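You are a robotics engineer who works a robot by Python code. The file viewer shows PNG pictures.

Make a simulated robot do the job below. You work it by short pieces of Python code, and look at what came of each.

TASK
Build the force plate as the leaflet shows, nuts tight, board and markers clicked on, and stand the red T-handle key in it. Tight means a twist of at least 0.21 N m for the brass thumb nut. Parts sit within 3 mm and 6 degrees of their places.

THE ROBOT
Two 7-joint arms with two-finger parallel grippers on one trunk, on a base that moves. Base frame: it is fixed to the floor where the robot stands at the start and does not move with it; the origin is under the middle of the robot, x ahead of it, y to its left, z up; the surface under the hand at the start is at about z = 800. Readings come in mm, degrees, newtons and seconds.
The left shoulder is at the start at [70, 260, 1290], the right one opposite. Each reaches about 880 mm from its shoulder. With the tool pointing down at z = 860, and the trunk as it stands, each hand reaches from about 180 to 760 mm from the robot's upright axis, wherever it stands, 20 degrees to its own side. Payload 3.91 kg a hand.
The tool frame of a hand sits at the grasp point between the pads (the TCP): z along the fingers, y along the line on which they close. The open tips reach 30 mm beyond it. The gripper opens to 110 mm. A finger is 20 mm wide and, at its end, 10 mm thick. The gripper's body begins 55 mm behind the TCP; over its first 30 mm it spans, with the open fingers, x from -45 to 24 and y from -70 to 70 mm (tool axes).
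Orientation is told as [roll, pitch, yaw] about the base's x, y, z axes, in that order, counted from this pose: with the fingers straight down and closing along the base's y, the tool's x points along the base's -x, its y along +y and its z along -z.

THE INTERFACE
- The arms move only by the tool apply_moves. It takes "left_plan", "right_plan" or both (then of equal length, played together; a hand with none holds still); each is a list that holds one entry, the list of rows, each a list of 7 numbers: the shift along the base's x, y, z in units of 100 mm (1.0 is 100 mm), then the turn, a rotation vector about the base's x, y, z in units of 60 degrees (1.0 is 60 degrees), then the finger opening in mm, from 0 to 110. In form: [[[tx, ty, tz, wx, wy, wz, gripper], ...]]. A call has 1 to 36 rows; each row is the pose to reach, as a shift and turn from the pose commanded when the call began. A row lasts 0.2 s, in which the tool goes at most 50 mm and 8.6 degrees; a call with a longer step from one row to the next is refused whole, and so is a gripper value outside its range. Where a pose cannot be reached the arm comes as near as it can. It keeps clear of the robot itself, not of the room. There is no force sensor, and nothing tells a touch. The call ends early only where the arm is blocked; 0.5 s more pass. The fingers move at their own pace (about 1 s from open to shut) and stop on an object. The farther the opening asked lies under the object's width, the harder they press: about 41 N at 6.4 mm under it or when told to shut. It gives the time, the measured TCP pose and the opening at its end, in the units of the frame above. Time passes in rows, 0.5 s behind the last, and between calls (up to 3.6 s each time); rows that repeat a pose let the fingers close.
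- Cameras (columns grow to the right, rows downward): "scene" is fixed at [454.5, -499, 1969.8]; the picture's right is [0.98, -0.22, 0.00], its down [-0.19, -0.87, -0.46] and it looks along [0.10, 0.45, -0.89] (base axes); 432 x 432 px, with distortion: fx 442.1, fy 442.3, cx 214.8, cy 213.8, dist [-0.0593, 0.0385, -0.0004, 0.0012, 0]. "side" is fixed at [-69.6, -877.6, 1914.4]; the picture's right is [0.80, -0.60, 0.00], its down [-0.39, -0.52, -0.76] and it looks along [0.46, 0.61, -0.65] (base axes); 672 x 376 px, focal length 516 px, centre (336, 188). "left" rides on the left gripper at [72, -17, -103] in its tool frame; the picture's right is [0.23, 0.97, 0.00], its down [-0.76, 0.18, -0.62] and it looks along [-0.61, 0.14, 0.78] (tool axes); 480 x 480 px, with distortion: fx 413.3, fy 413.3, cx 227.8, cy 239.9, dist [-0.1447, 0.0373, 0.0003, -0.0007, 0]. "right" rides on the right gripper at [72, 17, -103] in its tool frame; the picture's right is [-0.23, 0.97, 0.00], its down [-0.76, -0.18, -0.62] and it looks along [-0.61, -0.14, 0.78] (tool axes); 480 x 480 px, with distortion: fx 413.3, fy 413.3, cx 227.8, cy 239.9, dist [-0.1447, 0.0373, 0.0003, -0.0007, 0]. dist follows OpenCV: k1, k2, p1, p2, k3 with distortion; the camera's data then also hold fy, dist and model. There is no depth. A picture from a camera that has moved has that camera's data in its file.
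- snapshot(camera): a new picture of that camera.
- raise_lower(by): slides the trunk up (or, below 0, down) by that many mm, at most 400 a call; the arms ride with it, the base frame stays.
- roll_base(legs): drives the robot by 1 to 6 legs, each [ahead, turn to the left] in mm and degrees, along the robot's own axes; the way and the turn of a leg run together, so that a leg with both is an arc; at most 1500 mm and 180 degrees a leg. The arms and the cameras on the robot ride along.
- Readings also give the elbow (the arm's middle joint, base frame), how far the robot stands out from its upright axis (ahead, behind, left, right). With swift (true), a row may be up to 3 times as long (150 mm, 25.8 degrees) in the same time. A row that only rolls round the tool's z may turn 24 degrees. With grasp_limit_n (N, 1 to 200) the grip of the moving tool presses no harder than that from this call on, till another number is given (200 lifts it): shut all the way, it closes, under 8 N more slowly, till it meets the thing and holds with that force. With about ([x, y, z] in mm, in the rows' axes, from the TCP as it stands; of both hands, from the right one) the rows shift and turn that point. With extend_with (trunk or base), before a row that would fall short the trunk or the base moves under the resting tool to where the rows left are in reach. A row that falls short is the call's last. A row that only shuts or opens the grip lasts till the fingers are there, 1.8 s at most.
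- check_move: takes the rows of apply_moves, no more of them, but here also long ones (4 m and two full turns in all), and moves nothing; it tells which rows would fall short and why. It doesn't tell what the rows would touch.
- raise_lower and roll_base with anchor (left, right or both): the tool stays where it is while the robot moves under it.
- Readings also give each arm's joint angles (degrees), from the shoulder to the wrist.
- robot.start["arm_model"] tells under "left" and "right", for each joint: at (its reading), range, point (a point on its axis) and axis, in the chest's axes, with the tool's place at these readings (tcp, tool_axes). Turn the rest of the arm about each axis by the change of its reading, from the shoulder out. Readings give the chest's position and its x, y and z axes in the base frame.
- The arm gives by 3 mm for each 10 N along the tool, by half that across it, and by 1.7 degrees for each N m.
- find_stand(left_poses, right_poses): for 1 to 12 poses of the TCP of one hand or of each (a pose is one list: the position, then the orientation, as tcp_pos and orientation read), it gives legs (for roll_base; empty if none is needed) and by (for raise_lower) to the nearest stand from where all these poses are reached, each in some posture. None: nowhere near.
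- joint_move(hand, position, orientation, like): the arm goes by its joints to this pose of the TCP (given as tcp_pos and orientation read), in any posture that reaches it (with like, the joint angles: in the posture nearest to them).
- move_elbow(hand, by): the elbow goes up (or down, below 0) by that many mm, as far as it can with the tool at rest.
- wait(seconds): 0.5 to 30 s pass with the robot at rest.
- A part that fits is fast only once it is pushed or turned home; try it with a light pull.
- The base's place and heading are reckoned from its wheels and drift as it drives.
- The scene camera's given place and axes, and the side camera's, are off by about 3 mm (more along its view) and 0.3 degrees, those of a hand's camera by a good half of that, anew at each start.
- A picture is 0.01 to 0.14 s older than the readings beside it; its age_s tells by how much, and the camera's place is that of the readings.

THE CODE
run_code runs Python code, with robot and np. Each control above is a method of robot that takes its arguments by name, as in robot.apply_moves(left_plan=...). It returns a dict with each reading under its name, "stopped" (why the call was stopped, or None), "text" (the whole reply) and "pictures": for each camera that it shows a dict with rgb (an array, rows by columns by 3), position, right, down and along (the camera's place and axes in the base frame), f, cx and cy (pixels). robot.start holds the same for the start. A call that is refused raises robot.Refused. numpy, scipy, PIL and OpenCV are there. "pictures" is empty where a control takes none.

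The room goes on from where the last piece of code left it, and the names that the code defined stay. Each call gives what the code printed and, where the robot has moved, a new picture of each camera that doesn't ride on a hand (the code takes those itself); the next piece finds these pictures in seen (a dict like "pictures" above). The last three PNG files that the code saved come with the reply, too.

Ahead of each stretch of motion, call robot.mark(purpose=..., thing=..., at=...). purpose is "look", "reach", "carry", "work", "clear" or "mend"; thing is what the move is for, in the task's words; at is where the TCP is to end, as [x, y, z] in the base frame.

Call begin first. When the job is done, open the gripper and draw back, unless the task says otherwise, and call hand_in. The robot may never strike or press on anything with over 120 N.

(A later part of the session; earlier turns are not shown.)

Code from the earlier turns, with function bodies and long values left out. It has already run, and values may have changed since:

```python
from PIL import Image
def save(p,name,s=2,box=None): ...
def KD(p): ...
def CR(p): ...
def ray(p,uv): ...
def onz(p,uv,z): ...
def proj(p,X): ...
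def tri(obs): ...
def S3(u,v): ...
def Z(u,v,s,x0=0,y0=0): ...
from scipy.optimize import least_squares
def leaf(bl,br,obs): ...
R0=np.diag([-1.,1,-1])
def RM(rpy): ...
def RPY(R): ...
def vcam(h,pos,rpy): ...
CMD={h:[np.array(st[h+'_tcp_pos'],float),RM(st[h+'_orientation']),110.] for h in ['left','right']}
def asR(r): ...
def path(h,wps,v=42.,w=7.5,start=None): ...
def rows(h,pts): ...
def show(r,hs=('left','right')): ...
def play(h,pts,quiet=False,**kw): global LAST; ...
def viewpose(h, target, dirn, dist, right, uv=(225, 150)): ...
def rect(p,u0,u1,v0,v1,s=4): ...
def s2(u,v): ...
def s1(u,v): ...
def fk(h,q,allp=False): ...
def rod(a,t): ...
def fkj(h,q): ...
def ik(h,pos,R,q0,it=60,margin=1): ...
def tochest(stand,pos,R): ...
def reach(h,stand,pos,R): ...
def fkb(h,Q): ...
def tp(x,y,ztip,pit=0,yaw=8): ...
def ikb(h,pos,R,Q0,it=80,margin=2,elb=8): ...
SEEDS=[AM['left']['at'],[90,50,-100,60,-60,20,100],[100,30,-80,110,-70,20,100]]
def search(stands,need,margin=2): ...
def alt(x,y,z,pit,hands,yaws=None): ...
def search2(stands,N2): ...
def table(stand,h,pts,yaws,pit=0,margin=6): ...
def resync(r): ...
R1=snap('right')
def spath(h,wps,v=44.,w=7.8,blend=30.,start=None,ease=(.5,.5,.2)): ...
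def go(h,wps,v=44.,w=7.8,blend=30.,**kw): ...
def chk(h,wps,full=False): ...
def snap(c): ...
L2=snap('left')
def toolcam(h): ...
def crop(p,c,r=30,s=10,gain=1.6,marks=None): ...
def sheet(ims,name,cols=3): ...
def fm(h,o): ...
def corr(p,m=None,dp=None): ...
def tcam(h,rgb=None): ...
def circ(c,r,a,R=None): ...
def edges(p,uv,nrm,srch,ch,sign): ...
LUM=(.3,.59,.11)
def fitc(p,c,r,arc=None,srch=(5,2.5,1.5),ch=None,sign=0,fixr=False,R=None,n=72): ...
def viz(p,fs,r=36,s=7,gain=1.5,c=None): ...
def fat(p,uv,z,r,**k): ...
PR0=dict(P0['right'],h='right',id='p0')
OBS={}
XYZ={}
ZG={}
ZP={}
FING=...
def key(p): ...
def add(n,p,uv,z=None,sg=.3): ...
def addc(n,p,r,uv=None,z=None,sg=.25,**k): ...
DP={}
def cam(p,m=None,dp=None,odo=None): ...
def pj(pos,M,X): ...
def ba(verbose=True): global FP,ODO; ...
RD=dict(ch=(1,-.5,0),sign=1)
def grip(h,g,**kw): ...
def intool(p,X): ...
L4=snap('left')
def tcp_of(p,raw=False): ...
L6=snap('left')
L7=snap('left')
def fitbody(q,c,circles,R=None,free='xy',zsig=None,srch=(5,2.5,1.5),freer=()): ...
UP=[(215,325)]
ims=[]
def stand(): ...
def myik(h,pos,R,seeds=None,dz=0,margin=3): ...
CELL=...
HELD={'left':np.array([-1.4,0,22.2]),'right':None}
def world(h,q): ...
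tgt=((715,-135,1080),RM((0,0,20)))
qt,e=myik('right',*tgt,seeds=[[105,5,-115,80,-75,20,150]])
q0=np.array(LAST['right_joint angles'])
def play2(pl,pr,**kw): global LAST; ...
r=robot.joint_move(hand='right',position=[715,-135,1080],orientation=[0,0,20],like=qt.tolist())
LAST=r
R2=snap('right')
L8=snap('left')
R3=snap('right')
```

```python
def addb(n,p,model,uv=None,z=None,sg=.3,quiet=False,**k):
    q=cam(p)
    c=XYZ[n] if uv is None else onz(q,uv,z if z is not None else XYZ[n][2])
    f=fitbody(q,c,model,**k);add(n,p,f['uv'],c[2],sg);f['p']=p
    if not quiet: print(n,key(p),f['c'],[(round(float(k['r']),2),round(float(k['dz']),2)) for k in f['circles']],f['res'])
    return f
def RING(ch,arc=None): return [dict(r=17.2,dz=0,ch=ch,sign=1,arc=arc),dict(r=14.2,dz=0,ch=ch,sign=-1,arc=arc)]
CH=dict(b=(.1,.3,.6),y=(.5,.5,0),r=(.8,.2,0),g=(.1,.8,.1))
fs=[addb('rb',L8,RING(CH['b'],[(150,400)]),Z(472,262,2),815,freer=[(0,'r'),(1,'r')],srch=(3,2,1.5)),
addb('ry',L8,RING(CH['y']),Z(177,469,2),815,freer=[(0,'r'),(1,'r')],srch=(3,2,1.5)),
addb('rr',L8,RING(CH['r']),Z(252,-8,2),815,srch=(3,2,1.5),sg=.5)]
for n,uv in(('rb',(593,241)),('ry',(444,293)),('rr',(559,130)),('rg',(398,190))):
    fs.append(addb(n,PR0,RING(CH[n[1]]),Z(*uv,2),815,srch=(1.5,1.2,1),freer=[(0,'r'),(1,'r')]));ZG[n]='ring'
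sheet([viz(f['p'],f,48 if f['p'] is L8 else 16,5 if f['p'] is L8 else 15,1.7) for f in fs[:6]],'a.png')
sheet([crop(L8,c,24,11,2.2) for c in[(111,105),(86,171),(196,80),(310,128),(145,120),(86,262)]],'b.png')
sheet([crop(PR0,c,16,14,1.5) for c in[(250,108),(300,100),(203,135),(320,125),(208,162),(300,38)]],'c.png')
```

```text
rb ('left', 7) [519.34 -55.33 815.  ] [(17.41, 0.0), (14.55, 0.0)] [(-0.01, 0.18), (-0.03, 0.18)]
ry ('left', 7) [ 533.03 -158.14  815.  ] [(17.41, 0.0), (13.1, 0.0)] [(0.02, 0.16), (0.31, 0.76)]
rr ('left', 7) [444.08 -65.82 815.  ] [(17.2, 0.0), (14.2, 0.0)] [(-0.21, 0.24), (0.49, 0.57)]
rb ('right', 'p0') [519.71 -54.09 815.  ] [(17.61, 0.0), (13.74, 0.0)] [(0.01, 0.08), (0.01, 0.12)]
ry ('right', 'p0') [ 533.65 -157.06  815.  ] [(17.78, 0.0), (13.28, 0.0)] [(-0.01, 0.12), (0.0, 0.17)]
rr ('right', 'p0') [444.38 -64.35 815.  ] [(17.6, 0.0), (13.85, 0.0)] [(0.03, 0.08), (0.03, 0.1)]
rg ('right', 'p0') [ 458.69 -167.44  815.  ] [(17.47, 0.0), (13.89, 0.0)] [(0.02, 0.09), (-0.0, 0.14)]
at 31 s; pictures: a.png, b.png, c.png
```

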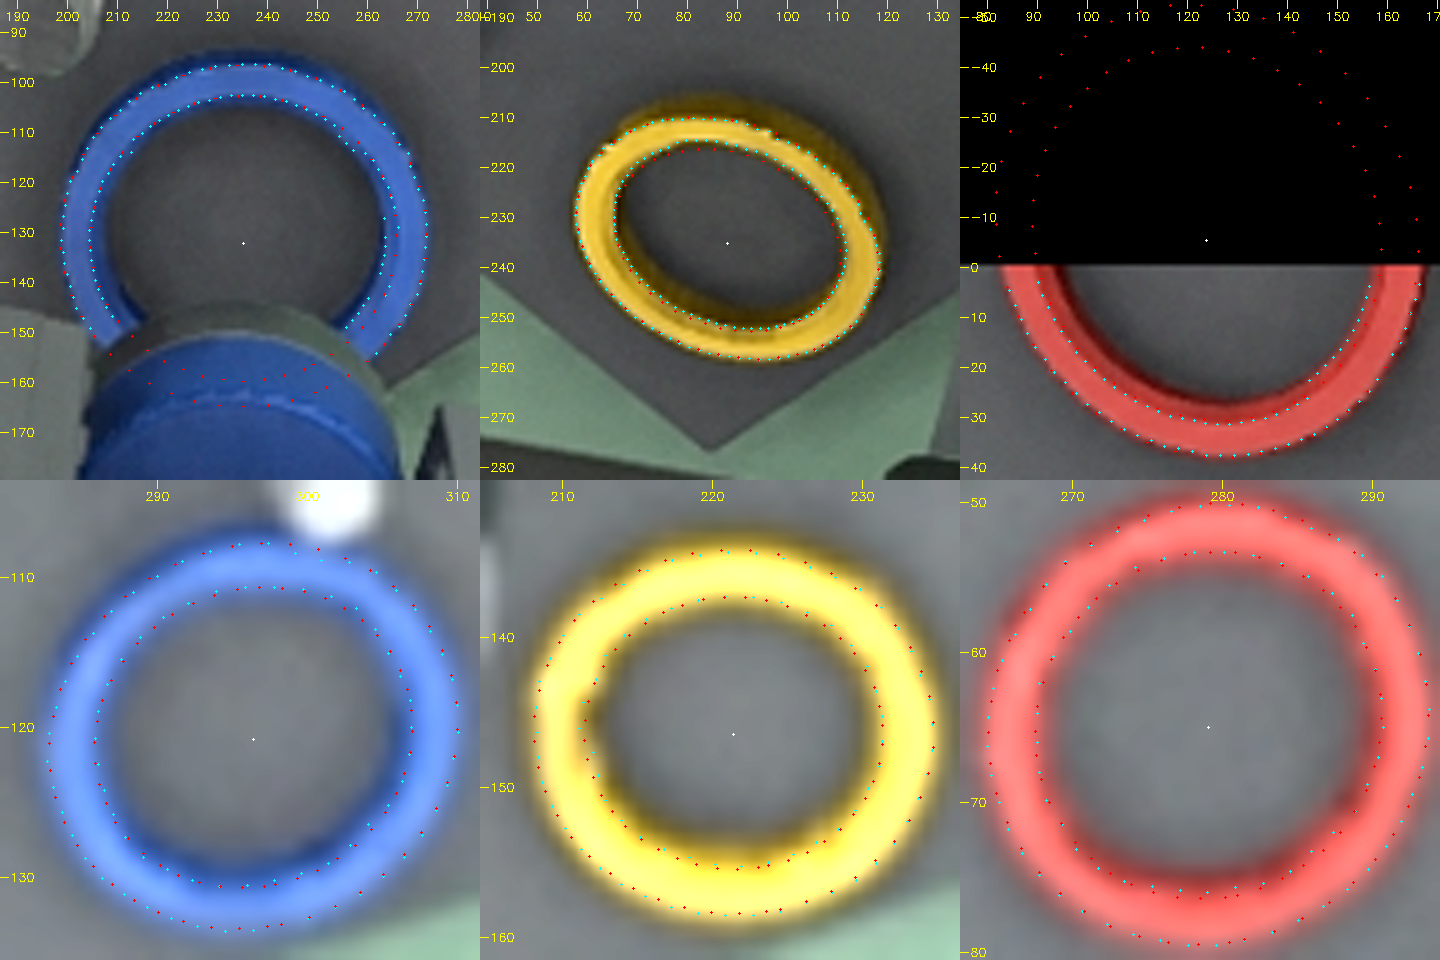

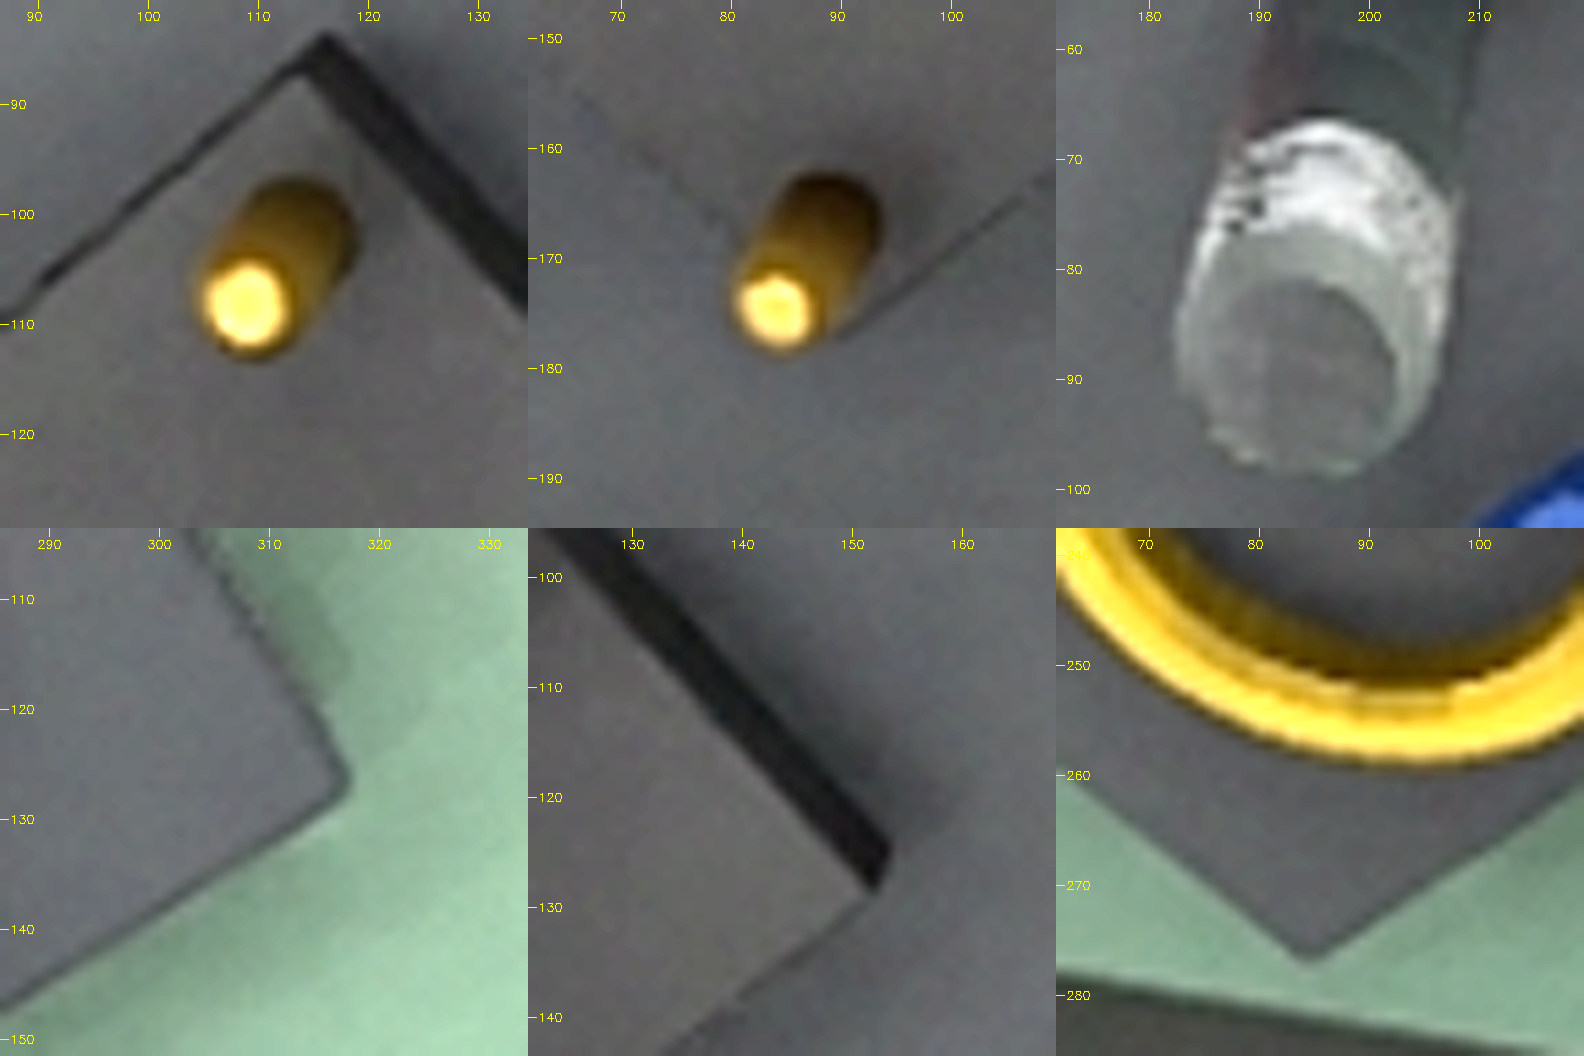

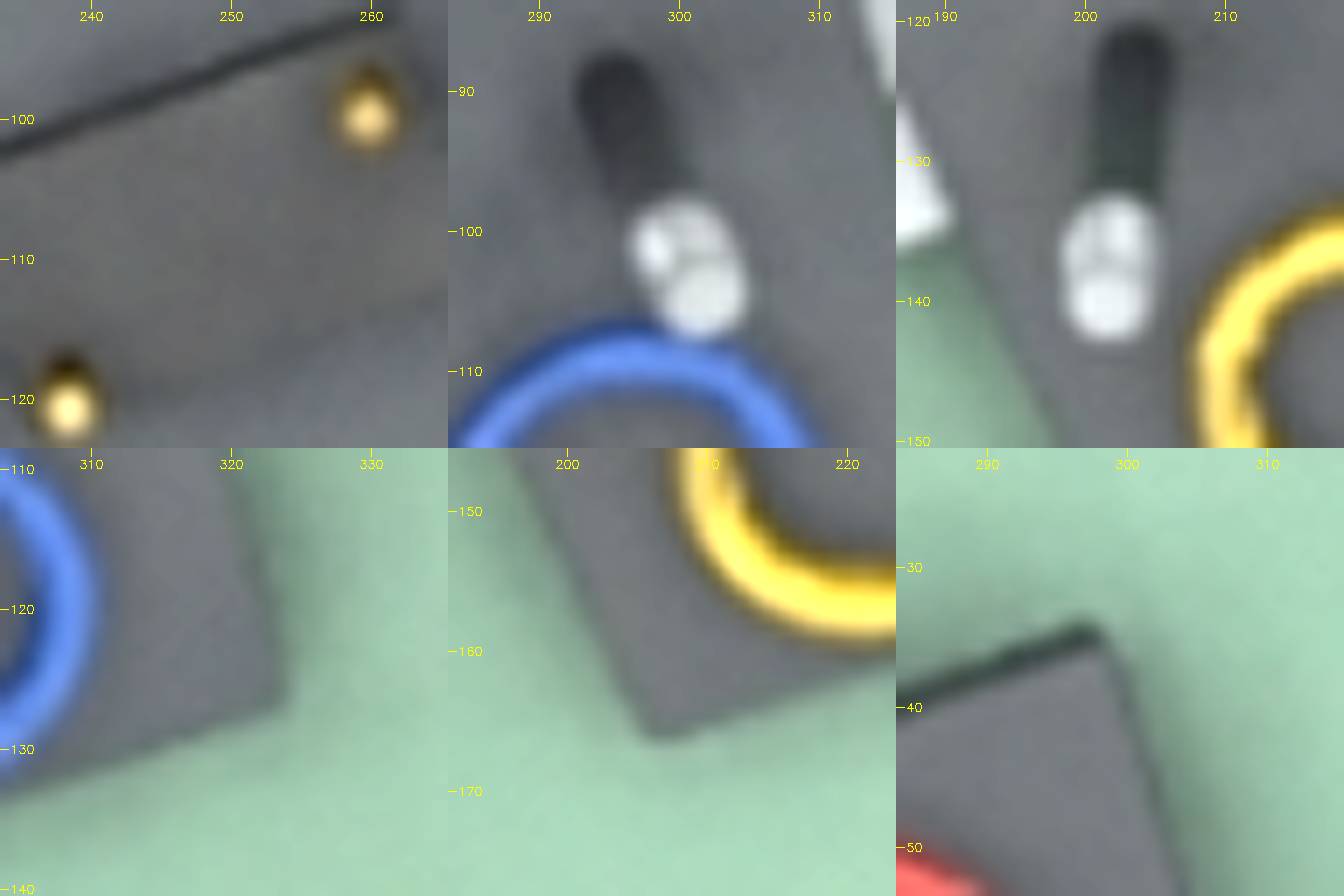

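```python
def RING(ch,arc=None): return [dict(r=17.4,dz=0,ch=ch,sign=1,arc=arc)]
addb('ry',L8,RING(CH['y']),srch=(2,1.5));addb('rr',L8,RING(CH['r']),srch=(2,1.5),sg=.4)
for n in('rb','ry','rr','rg'): addb(n,PR0,RING(CH[n[1]]),srch=(1.5,1.2),freer=[(0,'r')])
add('p1',L8,(109.0,108.3),825);add('p2',L8,(84.1,174.6),825);add('p1',PR0,(259.7,99.9),825);add('p2',PR0,(238.4,120.8),825);ZG.update(p1='pin',p2='pin')
add('sL',L8,(193.9,89.6),862,.5);add('sL',PR0,(301.7,104.9),862,.4);add('sR',PR0,(201.6,140.2),862,.4);ZG.update(sL='stud',sR='stud')
add('k1',L8,(317.8,127.3),812,.6);add('k1',PR0,(324.3,127.2),812,.6);add('k2',L8,(84.6,277.3),812,.5);add('k2',PR0,(206,167.2),812,.6);ZG.update(k1='base',k2='base')
del OBS['cg'];fs=[]
def hole(r,ch=LUM,sign=-1,arc=None,dz=0): return [dict(r=r,dz=dz,ch=ch,sign=sign,arc=arc)]
NUB=hole(2,sign=1)
for p,uv in((R1,(300.3,197.3)),(R2,Z(466,280,2)),(R3,Z(455,285,2))): fs.append(addb('ng',p,NUB,uv,822,srch=(2,1.5),freer=[(0,'r')]))
for p,uv in((R1,Z(479,400,2)),(R2,Z(283,249,2)),(R3,Z(97,272,2))): fs.append(addb('nut1',p,hole(15,(.6,.4,-.5),1),uv,810,srch=(2,1.5),freer=[(0,'r')]))
for p,uv in((R1,Z(705,383,2)),(R2,Z(619,298,2)),(R3,Z(772,279,2))): fs.append(addb('bc3',p,hole(7,(0,0,1),-1),uv,818,srch=(2,1.5),freer=[(0,'r')]))
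for p,uv in((R1,Z(774,367,2)),(R2,Z(720,300,2))): fs.append(addb('or2',p,hole(4,(1,0,0),-1),uv,808,srch=(2,1.5),freer=[(0,'r')]))
fs.append(addc('m2',R2,11.8,Z(469,90,2),815,**RD))
ZG['bc3']='coil'
sheet([viz(f['p'],f,40 if f['p'] is R3 else 20,4 if f['p'] is R3 else 8,1.2) for f in fs],'a.png',4)
sheet([crop(R3,c,30,10,1.4) for c in[(165,180),(295,150)]],'b.png',2)
ba()
```

```text
ry ('left', 7) [ 533.09 -158.25  815.  ] [(17.4, 0.0)] [(-0.05, 0.1)]
rr ('left', 7) [443.82 -65.53 815.  ] [(17.4, 0.0)] [(-0.04, 0.11)]
rb ('right', 'p0') [519.84 -54.06 815.  ] [(17.61, 0.0)] [(-0.0, 0.05)]
ry ('right', 'p0') [ 533.85 -157.11  815.  ] [(17.78, 0.0)] [(-0.02, 0.05)]
rr ('right', 'p0') [444.49 -64.36 815.  ] [(17.6, 0.0)] [(0.0, 0.06)]
rg ('right', 'p0') [ 458.77 -167.57  815.  ] [(17.47, 0.0)] [(0.0, 0.06)]
ng ('right', 0) [ 807.18 -117.11  822.  ] [(1.95, 0.0)] [(0.01, 0.07)]
ng ('right', 1) [ 808.04 -118.77  822.  ] [(1.87, 0.0)] [(-0.01, 0.1)]
ng ('right', 2) [ 810.39 -119.3   822.  ] [(2.13, 0.0)] [(0.02, 0.16)]
nut1 ('right', 0) [ 806.87 -205.4   810.  ] [(14.74, 0.0)] [(0.01, 0.1)]
nut1 ('right', 1) [ 807.43 -207.54  810.  ] [(14.79, 0.0)] [(0.01, 0.09)]
nut1 ('right', 2) [ 809.34 -208.85  810.  ] [(14.77, 0.0)] [(-0.03, 0.2)]
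bc3 ('right', 0) [809.51 -41.09 818.  ] [(7.14, 0.0)] [(0.01, 0.06)]
bc3 ('right', 1) [810.   -42.41 818.  ] [(7.36, 0.0)] [(-0.03, 0.12)]
bc3 ('right', 2) [811.84 -43.3  818.  ] [(7.34, 0.0)] [(-0.02, 0.07)]
or2 ('right', 0) [807.92  12.78 808.  ] [(3.92, 0.0)] [(-0.01, 0.06)]
or2 ('right', 1) [809.04  11.43 808.  ] [(4.24, 0.0)] [(0.01, 0.06)]
m2 ('right', 1) [ 723.36 -128.16  815.  ] r 11.82 res 0.08 n 72
L [-2.64 -1.3  -1.13  0.21 -0.05  0.15] +- [0.39 0.52 0.82 0.13 0.12 0.09]
R [ 0.84  1.49  0.91 -0.05 -0.18 -0.11] +- [0.35 0.49 0.79 0.1  0.1  0.1 ]
odo [-1.22  1.17 -0.06] finger [ 9.46 30.04  0.37] rms px 0.11124421277741048 finger rms 0.47898881749792577 dp rms [0.83 0.34 0.4  0.01 0.03 0.01]
  cb       [577.75 367.   812.95] +- [0.55 0.35 0.99] 3
  yc       [591.82 240.74 817.79] +- [0.52 0.4  1.02] 3
  pc1      [529.84 327.02 806.28] +- [0.5  0.41 1.15] 4
  lc       [614.68 454.14 805.05] +- [1.13 0.77 1.76] 4
  pc2      [499.11 484.17 806.28] +- [0.67 0.74 1.16] 2
  bc       [554.76 532.55 817.79] +- [0.67 0.84 1.03] 2
  cr       [593.51  49.26 812.95] +- [0.63 0.55 0.99] 2
  cy       [557.54 176.49 812.95] +- [0.56 0.44 1.  ] 2
  bc2      [ 545.36 -289.32  817.79] +- [0.72 0.69 1.03] 2
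  m1       [ 663.2  -143.91  813.8 ] +- [0.75 0.53 1.35] 2
  m2       [ 724.61 -128.43  813.8 ] +- [0.73 0.5  1.35] 3
  rc       [ 622.04 -265.53  817.79] +- [0.76 0.64 1.03] 2
  cb2      [580.08 454.2  812.96] +- [0.6 0.4 1. ] 3
  rb       [519.79 -55.28 815.84] +- [0.75 0.46 1.58] 2
  ry       [ 533.82 -158.22  815.83] +- [0.82 0.72 1.58] 2
  rr       [444.51 -65.47 815.84] +- [0.56 0.47 1.58] 2
  rg       [ 458.81 -168.63  815.84] +- [0.75 0.71 1.58] 1
  p1       [478.91 -96.25 825.44] +- [0.62 0.51 1.54] 2
  p2       [ 499.35 -127.8   825.45] +- [0.69 0.61 1.54] 2
  sL       [480.74 -50.38 864.73] +- [0.77 0.53 2.09] 2
  sR       [ 497.49 -173.05  864.73] +- [1.1  0.81 2.09] 1
  k1       [538.85 -19.68 809.87] +- [1.02 0.56 2.01] 2
  k2       [ 561.94 -187.57  809.87] +- [1.18 1.23 2.01] 2
  ng       [ 810.75 -118.92  819.24] +- [1.44 0.53 2.81] 3
  nut1     [ 807.71 -207.73  811.59] +- [0.9  0.68 1.59] 3
  bc3      [811.22 -42.85 817.79] +- [0.72 0.6  1.03] 3
  or2      [811.8   12.27 804.75] +- [1.8  1.38 3.34] 2
at 31 s; pictures: a.png, b.png
```

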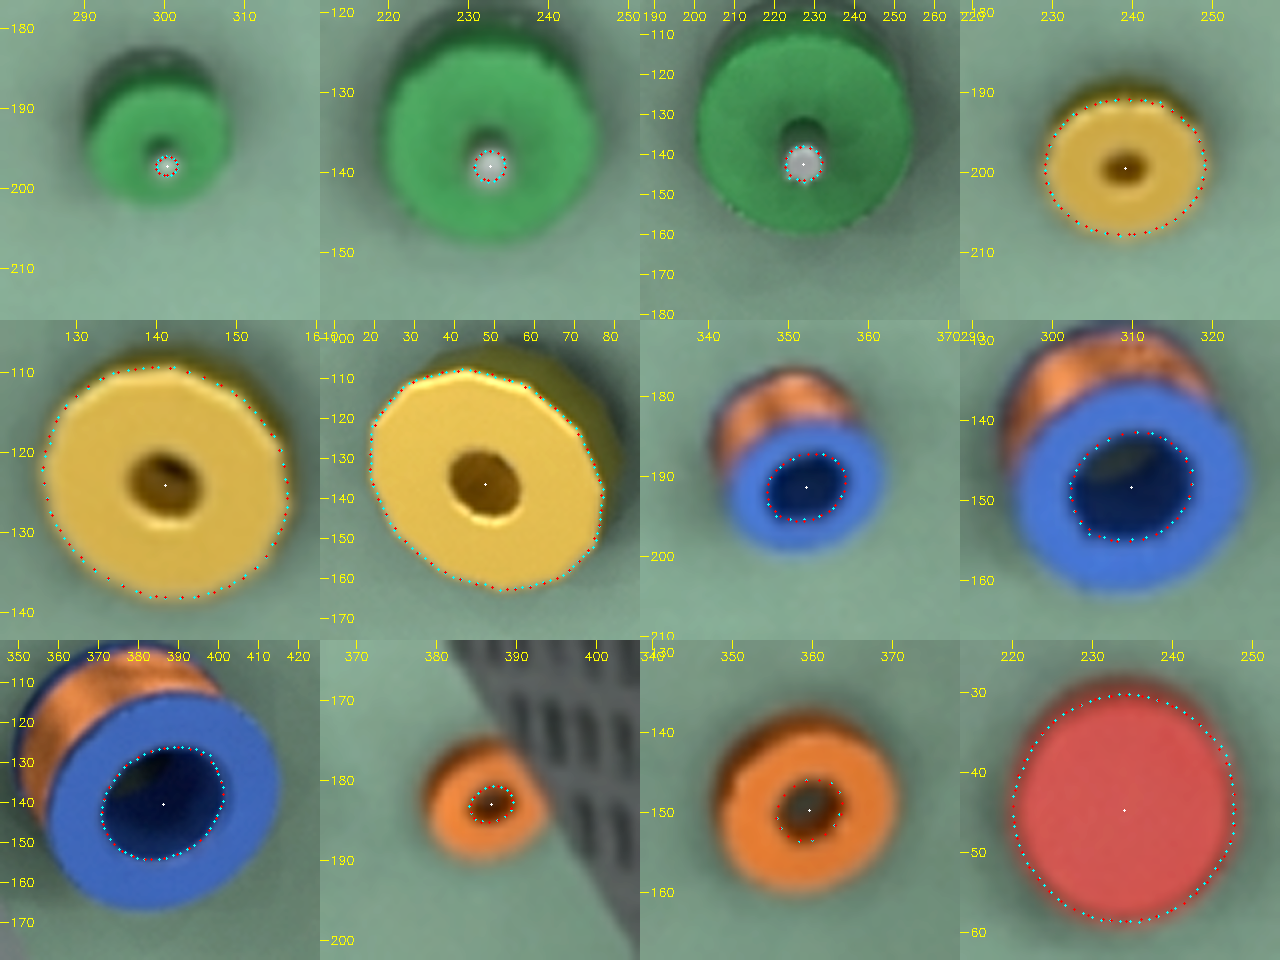

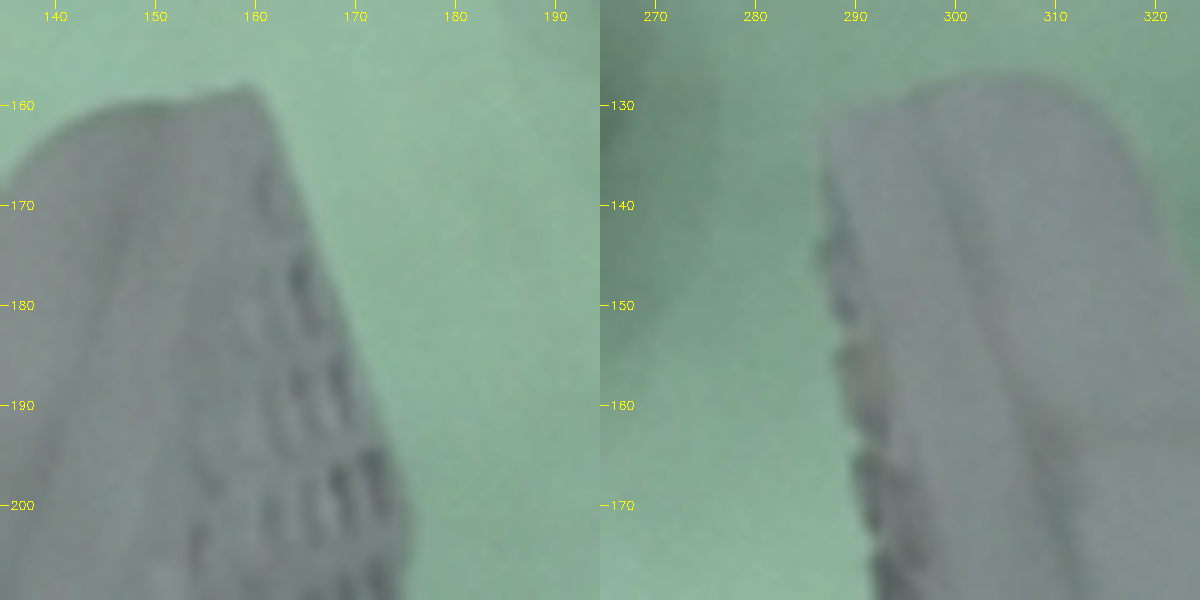

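```python
FING['right']+=[(44.1,-1,1,(160.3,157.7)),(44.1,-1,-1,(176,201.5)),(44.1,1,1,(285.8,131))]
ZP.update(cb=(814,.7),ng=(822,.7),rb=(816,.8))
ba(['rb','ng','cb'])
def held(p,model,c_tool,R=None,**k):
    t,Rt=tcp_of(p);f=fitbody(cam(p),t+Rt@np.array(c_tool,float),model,R=Rt@R0 if R is None else R,**k);f['p']=p
    f['tool']=Rt.T@(f['c']-t);print('held',f['tool'],[(round(float(k['r']),2),round(float(k['dz']),2)) for k in f['circles']],f['res']);return f
f=held(L8,CELL,HELD['left'],srch=(3,2,1.5));HELD['left']=f['tool']
def aim(p,target,pt_tool):
    t,Rt=tcp_of(p);d=np.array(target)-(t+Rt@np.array(pt_tool));print('to go',d,'tilt',RPY(Rt)[:2]);return d
d=aim(L8,XYZ['rb']+[0,0,5],HELD['left']+[0,0,14])
go('left',[(CMD['left'][0]+d,None,None,18)])
L9=snap('left')
f=held(L9,CELL,HELD['left'],srch=(3,2,1.5))
f1=addb('rb',L9,RING(CH['b'],[(215,335)]),srch=(4,2,1.5),sg=.5);f2=addb('ry',L9,RING(CH['y']),srch=(4,2,1.5));f3=addb('rr',L9,RING(CH['r']),srch=(4,2,1.5),sg=.5)
f4=addb('p1',L9,hole(1.6,sign=1),srch=(4,2,1.5));f5=addb('p2',L9,hole(1.6,sign=1),srch=(4,2,1.5))
Image.fromarray(viz(L9,[f,f1,f2,f3,f4,f5],170,4,1.8,c=(180,150))).save('a.png')
```

```text
L [-2.73 -1.19 -1.86  0.19 -0.01  0.15] +- [0.39 0.48 0.57 0.13 0.12 0.09]
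R [ 0.77  1.65  0.36 -0.06 -0.15 -0.11] +- [0.31 0.43 0.64 0.1  0.1  0.09]
odo [-1.26  1.1  -0.07] finger [ 9.54 29.97  0.6 ] rms px 0.11212837501473703 finger rms 0.46653162898157313 dp rms [0.84 0.34 0.4  0.01 0.02 0.01]
  cb       [577.39 367.04 813.77] +- [0.48 0.35 0.54] 3
  rb       [519.75 -55.15 816.15] +- [0.57 0.44 0.7 ] 2
  ng       [ 809.53 -118.84  821.87] +- [0.72 0.5  0.68] 3
held [-1.56  0.08 22.2 ] [(2.0, 8.0), (12.8, -14.0), (12.8, 0.0)] [(-0.14, 0.41), (-0.03, 0.21), (0.06, 0.12)]
to go [  2.37   0.46 -38.6 ] tilt [-0.1 -0.1]
left pos [519.2, -54.0, 855.7] ori [-0.3, -0.1, -41.7] open 24.0 err [-1.17 -0.46 -0.7 ] q [82.2, -2.1, -118.3, 109.3, -65.4, -16.2, 152.8]
t 31.7 stopped None chest [170.4, -108.8, 1286.1]
held [-1.45  0.07 22.2 ] [(2.0, 8.0), (12.8, -14.0), (12.8, 0.0)] [(0.02, 0.22), (2.15, 2.15), (0.19, 0.29)]
rb ('left', 8) [519.32 -55.5  816.15] [(17.4, 0.0)] [(0.03, 0.11)]
ry ('left', 8) [ 533.44 -158.68  816.15] [(17.4, 0.0)] [(0.03, 0.17)]
rr ('left', 8) [444.02 -65.96 816.15] [(17.4, 0.0)] [(-0.03, 0.09)]
p1 ('left', 8) [478.5  -96.77 825.82] [(1.6, 0.0)] [(-0.27, 0.27)]
p2 ('left', 8) [ 499.09 -128.4   825.83] [(1.6, 0.0)] [(-0.1, 0.14)]
at 32 s; pictures: scene, side, a.png
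```

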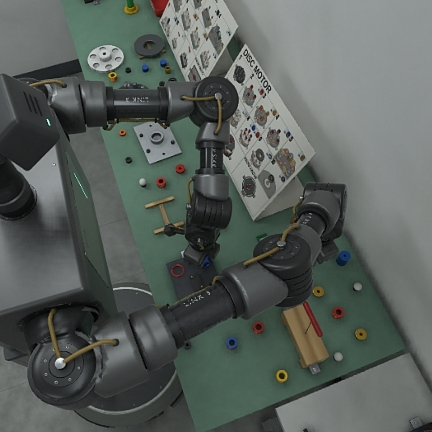

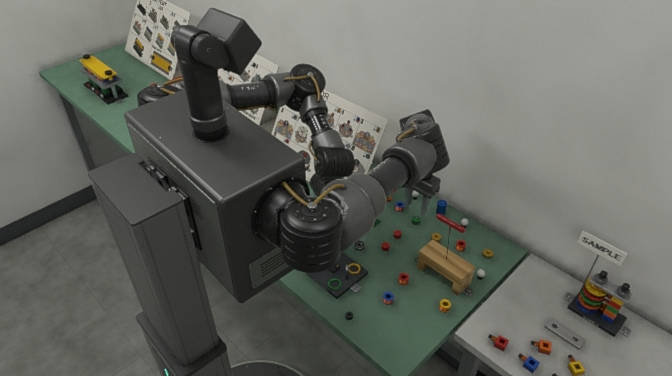

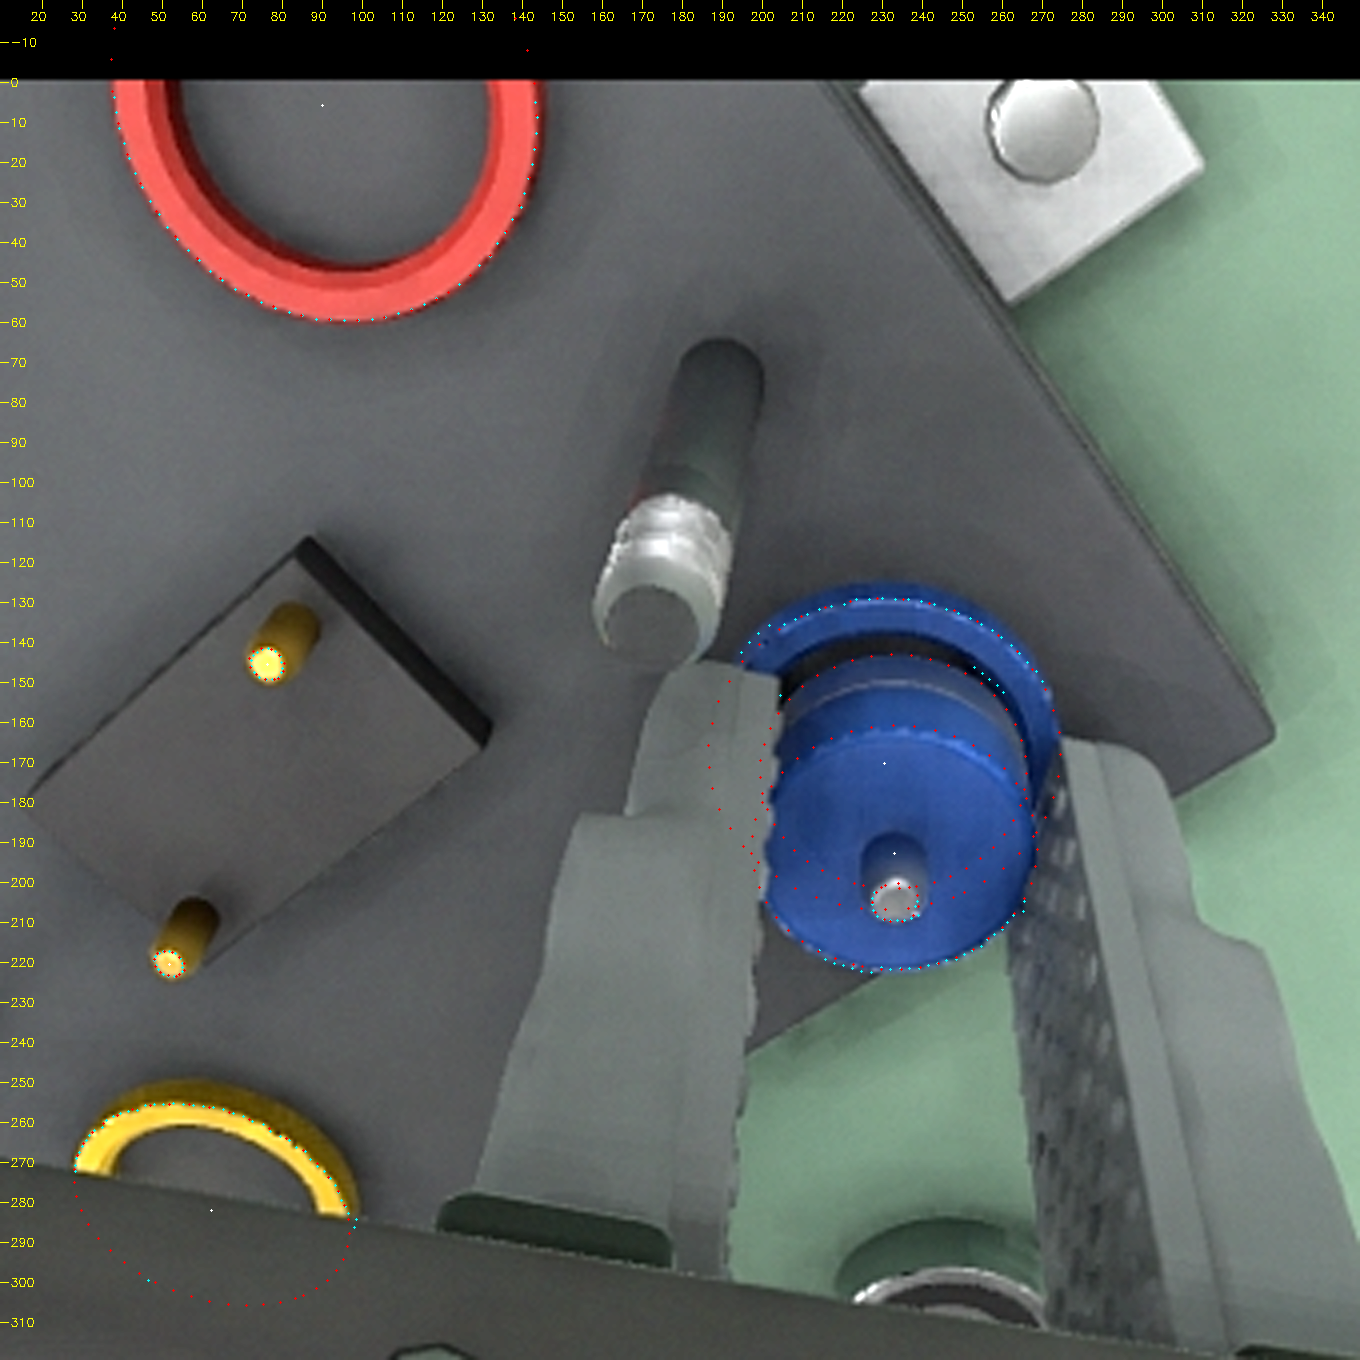

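```python
add('sL',L9,(172.5,136.3),864,.6);add('k1',L9,(328.6,163.8),812,.7)
ba(['rb','ry','rr','p1','p2','sL','k1']);print(DP[key(L9)])
f=held(L9,[CELL[0],CELL[2]],HELD['left'],srch=(2,1.5));HELD['left']=f['tool']
d=aim(L9,XYZ['rb']+[0,0,-4],HELD['left']+[0,0,14])
```

```text
L [-2.71 -1.19 -1.91  0.19 -0.02  0.16] +- [0.38 0.48 0.55 0.13 0.12 0.09]
R [ 0.78  1.66  0.32 -0.05 -0.16 -0.12] +- [0.31 0.42 0.63 0.1  0.1  0.09]
odo [-1.31  1.04 -0.06] finger [ 9.54 29.97  0.61] rms px 0.11705010865655355 finger rms 0.4624269046686204 dp rms [0.81 0.34 0.38 0.01 0.02 0.01]
  rb       [519.6  -55.27 816.2 ] +- [0.5  0.37 0.65] 3
  ry       [ 533.66 -158.36  816.2 ] +- [0.57 0.58 0.66] 3
  rr       [444.24 -65.56 816.21] +- [0.45 0.39 0.66] 3
  p1       [478.62 -96.22 826.18] +- [0.47 0.44 0.79] 3
  p2       [ 499.11 -127.76  826.19] +- [0.51 0.53 0.79] 3
  sL       [480.39 -50.41 865.43] +- [0.57 0.46 1.26] 3
  k1       [538.56 -19.75 810.61] +- [0.87 0.42 1.47] 3
[ 0.21  0.33  0.01  0.   -0.01 -0.01]
held [-1.47  0.07 22.2 ] [(2.0, 8.0), (12.8, 0.0)] [(0.0, 0.23), (0.16, 0.33)]
to go [ 0.44 -1.23 -8.35] tilt [-0.12 -0.06]
at 32 s; pictures: none, as the robot has not moved
```

```python
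def insert(h,d,extra=0.,v=4.,lead=1.5):
    p,R,g=CMD[h];d=np.array(d,float);tot=-d[2]+extra
    pts=[(p+[d[0],d[1],-min(lead,tot)],R,g)];n=max(1,int(np.ceil((tot-lead)/v)))
    pts+=[(p+[d[0],d[1],-(lead+(tot-lead)*i/n)],R,g) for i in range(1,n+1)]
    return play(h,pts)
insert('left',d,1.2,v=3)
L10=snap('left')
fs=[addb('rb',L10,RING(CH['b'],[(215,335)]),srch=(4,2,1.5),sg=.5),addb('rr',L10,RING(CH['r']),srch=(4,2,1.5),sg=.5),addb('p1',L10,hole(1.5,sign=1),srch=(4,2,1.5)),addb('p2',L10,hole(1.5,sign=1),srch=(4,2,1.5))]
ba(['rb']);f=held(L10,[CELL[0],CELL[2]],HELD['left'],srch=(3,2,1.5))
d=aim(L10,XYZ['rb']+[0,0,-4],f['tool']+[0,0,14])
Image.fromarray(viz(L10,[f]+fs,170,4,1.8,c=(180,150))).save('a.png')
```

```text
left pos [519.0, -54.4, 848.4] ori [-0.3, -0.1, -41.6] open 24.0 err [-1.81  0.37  1.55] q [81.4, -2.3, -118.7, 108.1, -65.1, -16.6, 152.0]
t 32.7 stopped None chest [170.2, -108.8, 1286.2]
rb ('left', 9) [518.53 -55.27 816.2 ] [(17.4, 0.0)] [(0.05, 0.18)]
rr ('left', 9) [443.6  -65.44 816.21] [(17.4, 0.0)] [(-0.12, 0.24)]
p1 ('left', 9) [477.85 -95.86 826.18] [(1.5, 0.0)] [(-0.01, 0.17)]
p2 ('left', 9) [ 498.27 -127.14  826.19] [(1.5, 0.0)] [(0.11, 0.11)]
L [-2.66 -1.15 -1.99  0.19 -0.03  0.17] +- [0.38 0.47 0.54 0.12 0.12 0.09]
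R [ 0.8   1.72  0.23 -0.04 -0.16 -0.12] +- [0.31 0.42 0.62 0.1  0.1  0.09]
odo [-1.41  1.08 -0.07] finger [ 9.54 29.93  0.62] rms px 0.11849495256890664 finger rms 0.4642717514785676 dp rms [0.79 0.33 0.4  0.01 0.02 0.01]
  rb       [519.45 -55.3  816.09] +- [0.47 0.34 0.63] 4
held [-1.92  0.28 22.2 ] [(2.0, 8.0), (12.8, 0.0)] [(-0.48, 0.7), (0.19, 0.33)]
to go [-0.57  0.24 -0.89] tilt [-0.2  -0.02]
at 33 s; pictures: scene, side, a.png
```

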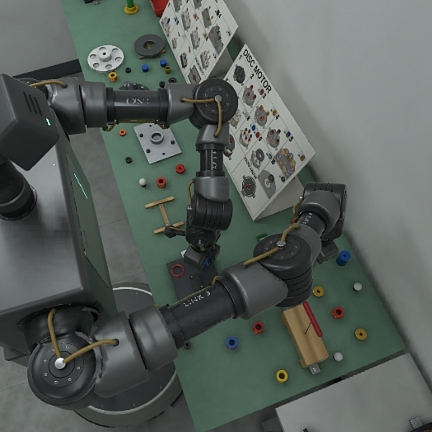

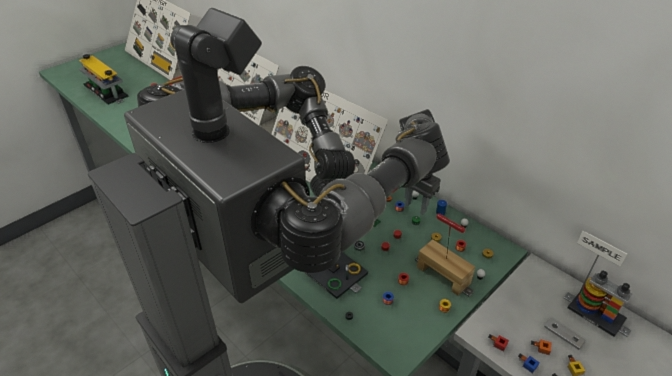

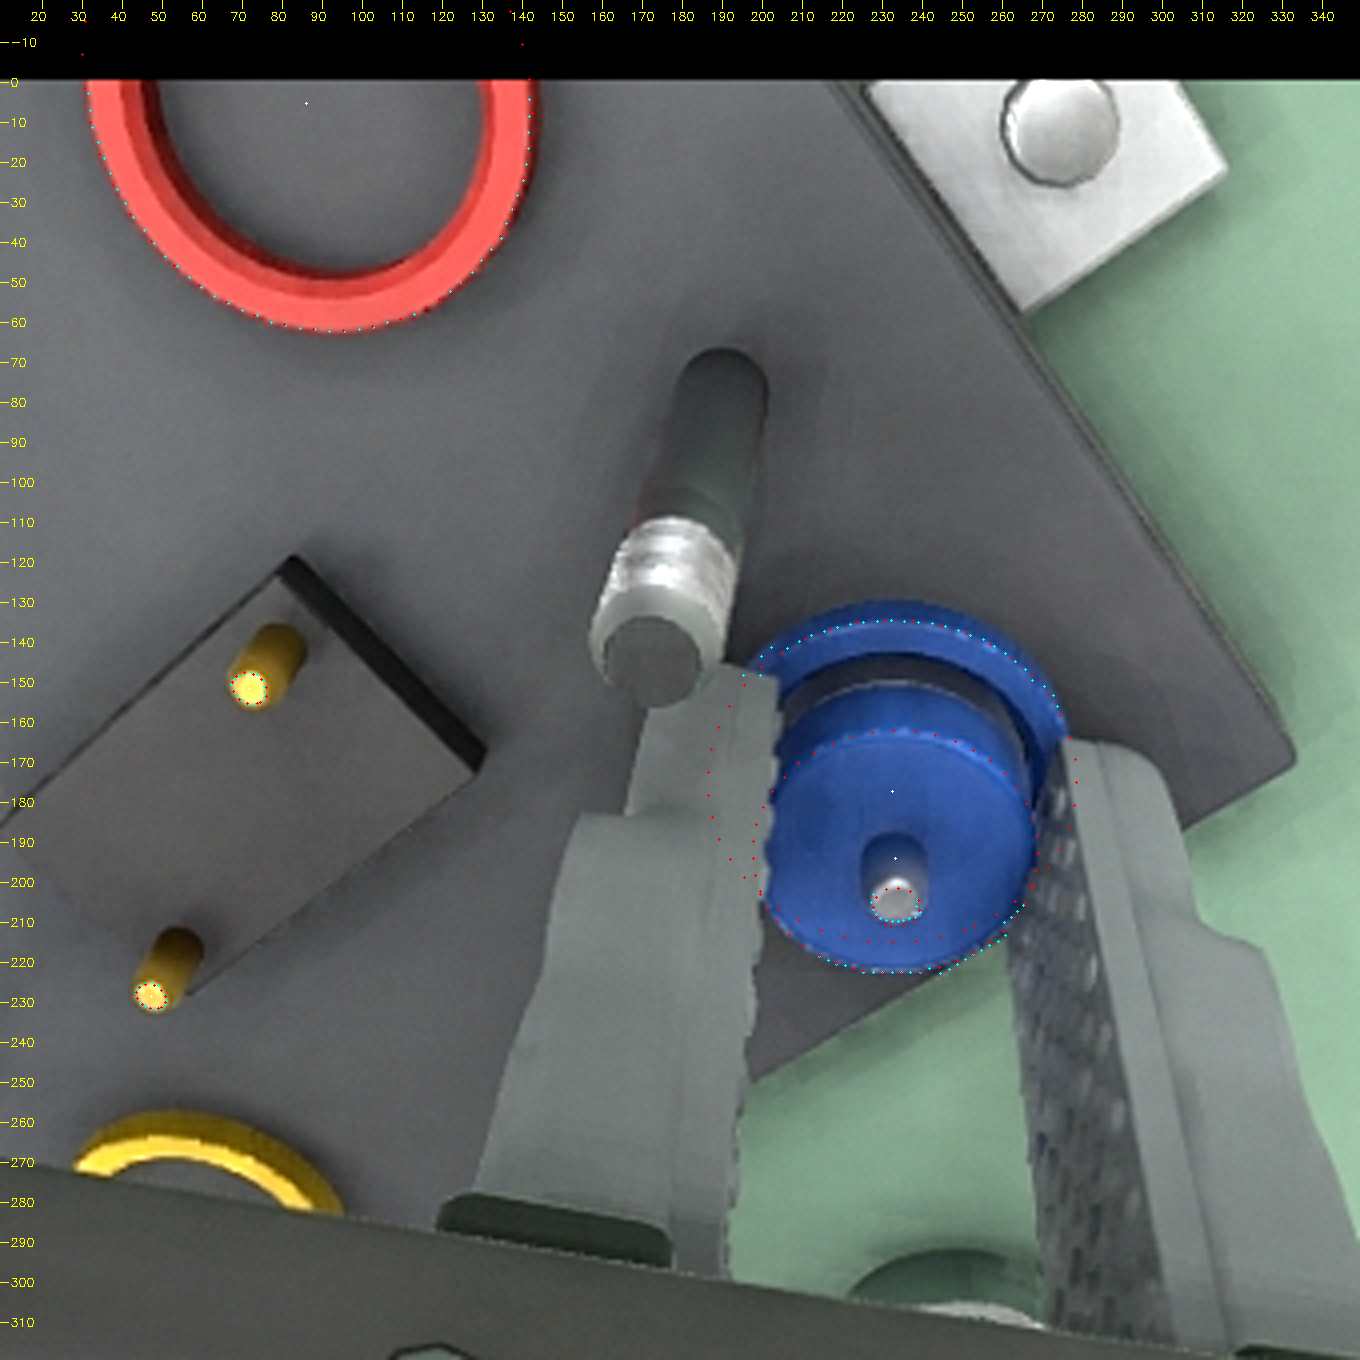

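```python
robot.mark(purpose='clear',thing='blue load cell',at=(CMD['left'][0]+[0,0,60]).tolist())
grip('left',33,quiet=True)
d=aim(R3,XYZ['ng']+[0,0,-8],[0,0,22.5])
robot.mark(purpose='reach',thing='red load cell and green load cell',at=[593,49,880])
pl=spath('left',[(CMD['left'][0]+[0,0,62],None,33,30),((590,45,910),(0,0,-30),42),((593.5,49.3,878),None,42,25)],blend=18)
pr=spath('right',[(CMD['right'][0]+d+[0,0,22],None,42,20),(CMD['right'][0]+d,None,42,12)])
play2(pl,pr)
L11=snap('left');R4=snap('right')
XYZ['nr']=XYZ['cr']+[0,0,8];ZP['nr']=(822,.7)
fs=[addb('nr',L11,NUB,srch=(6,2,1.5)),addb('ng',R4,NUB,srch=(6,2,1.5)),addb('nut1',R4,hole(14.77,(.6,.4,-.5),1),srch=(6,2,1.5),sg=.5),addb('bc3',R4,hole(7.3,(0,0,1),-1),srch=(6,2,1.5),sg=.5)]
ba(['nr','ng'])
aim(R4,XYZ['ng']+[0,0,-8],[0,0,22.5]);d=aim(L11,XYZ['nr']+[0,0,-8],[0,0,22.5])
sheet([viz(L11,fs[0],240,2,1.3,c=(240,240)),viz(R4,fs[1:],240,2,1.2,c=(240,240))],'a.png',2)
```

```text
to go [  9.48  -0.46 -57.59] tilt [-0.07  0.14]
left pos [593.1, 52.5, 876.4] ori [0.0, 0.1, -30.0] open 44.5 err [-0.4  3.2 -1.6] q [87.1, 14.3, -118.4, 107.0, -62.8, -10.8, 145.5]
right pos [809.5, -118.2, 837.4] ori [0.0, -0.1, 12.0] open 42.1 err [ 0.02  0.26 -0.01] q [77.8, -13.2, -131.3, 26.7, -59.1, 26.7, 135.1]
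t 35.6 stopped None chest [170.4, -108.9, 1285.8]
nr ('left', 10) [593.33  48.71 821.74] [(2.0, 0.0)] [(0.09, 0.13)]
ng ('right', 3) [ 809.94 -117.67  821.85] [(2.0, 0.0)] [(0.22, 0.22)]
nut1 ('right', 3) [ 807.66 -207.14  812.58] [(14.77, 0.0)] [(-0.08, 0.27)]
bc3 ('right', 3) [811.46 -41.02 818.43] [(7.3, 0.0)] [(0.15, 0.15)]
L [-2.7  -1.23 -1.94  0.18 -0.01  0.17] +- [0.37 0.47 0.53 0.12 0.12 0.08]
R [ 0.6   1.58  0.38 -0.06 -0.1  -0.13] +- [0.28 0.4  0.6  0.09 0.09 0.09]
odo [-1.45  1.   -0.07] finger [ 9.54 30.02  0.61] rms px 0.1189854492006632 finger rms 0.4593657071623077 dp rms [0.74 0.41 0.4  0.01 0.02 0.01]
  ng       [ 809.48 -118.49  821.84] +- [0.62 0.39 0.65] 4
  nr       [593.18  48.77 822.  ] +- [0.83 0.66 0.7 ] 1
to go [-1.11  0.26 -2.1 ] tilt [-0.15 -0.12]
to go [ -0.02  -1.22 -39.21] tilt [0.14 0.02]
at 36 s; pictures: scene, side, a.png
```

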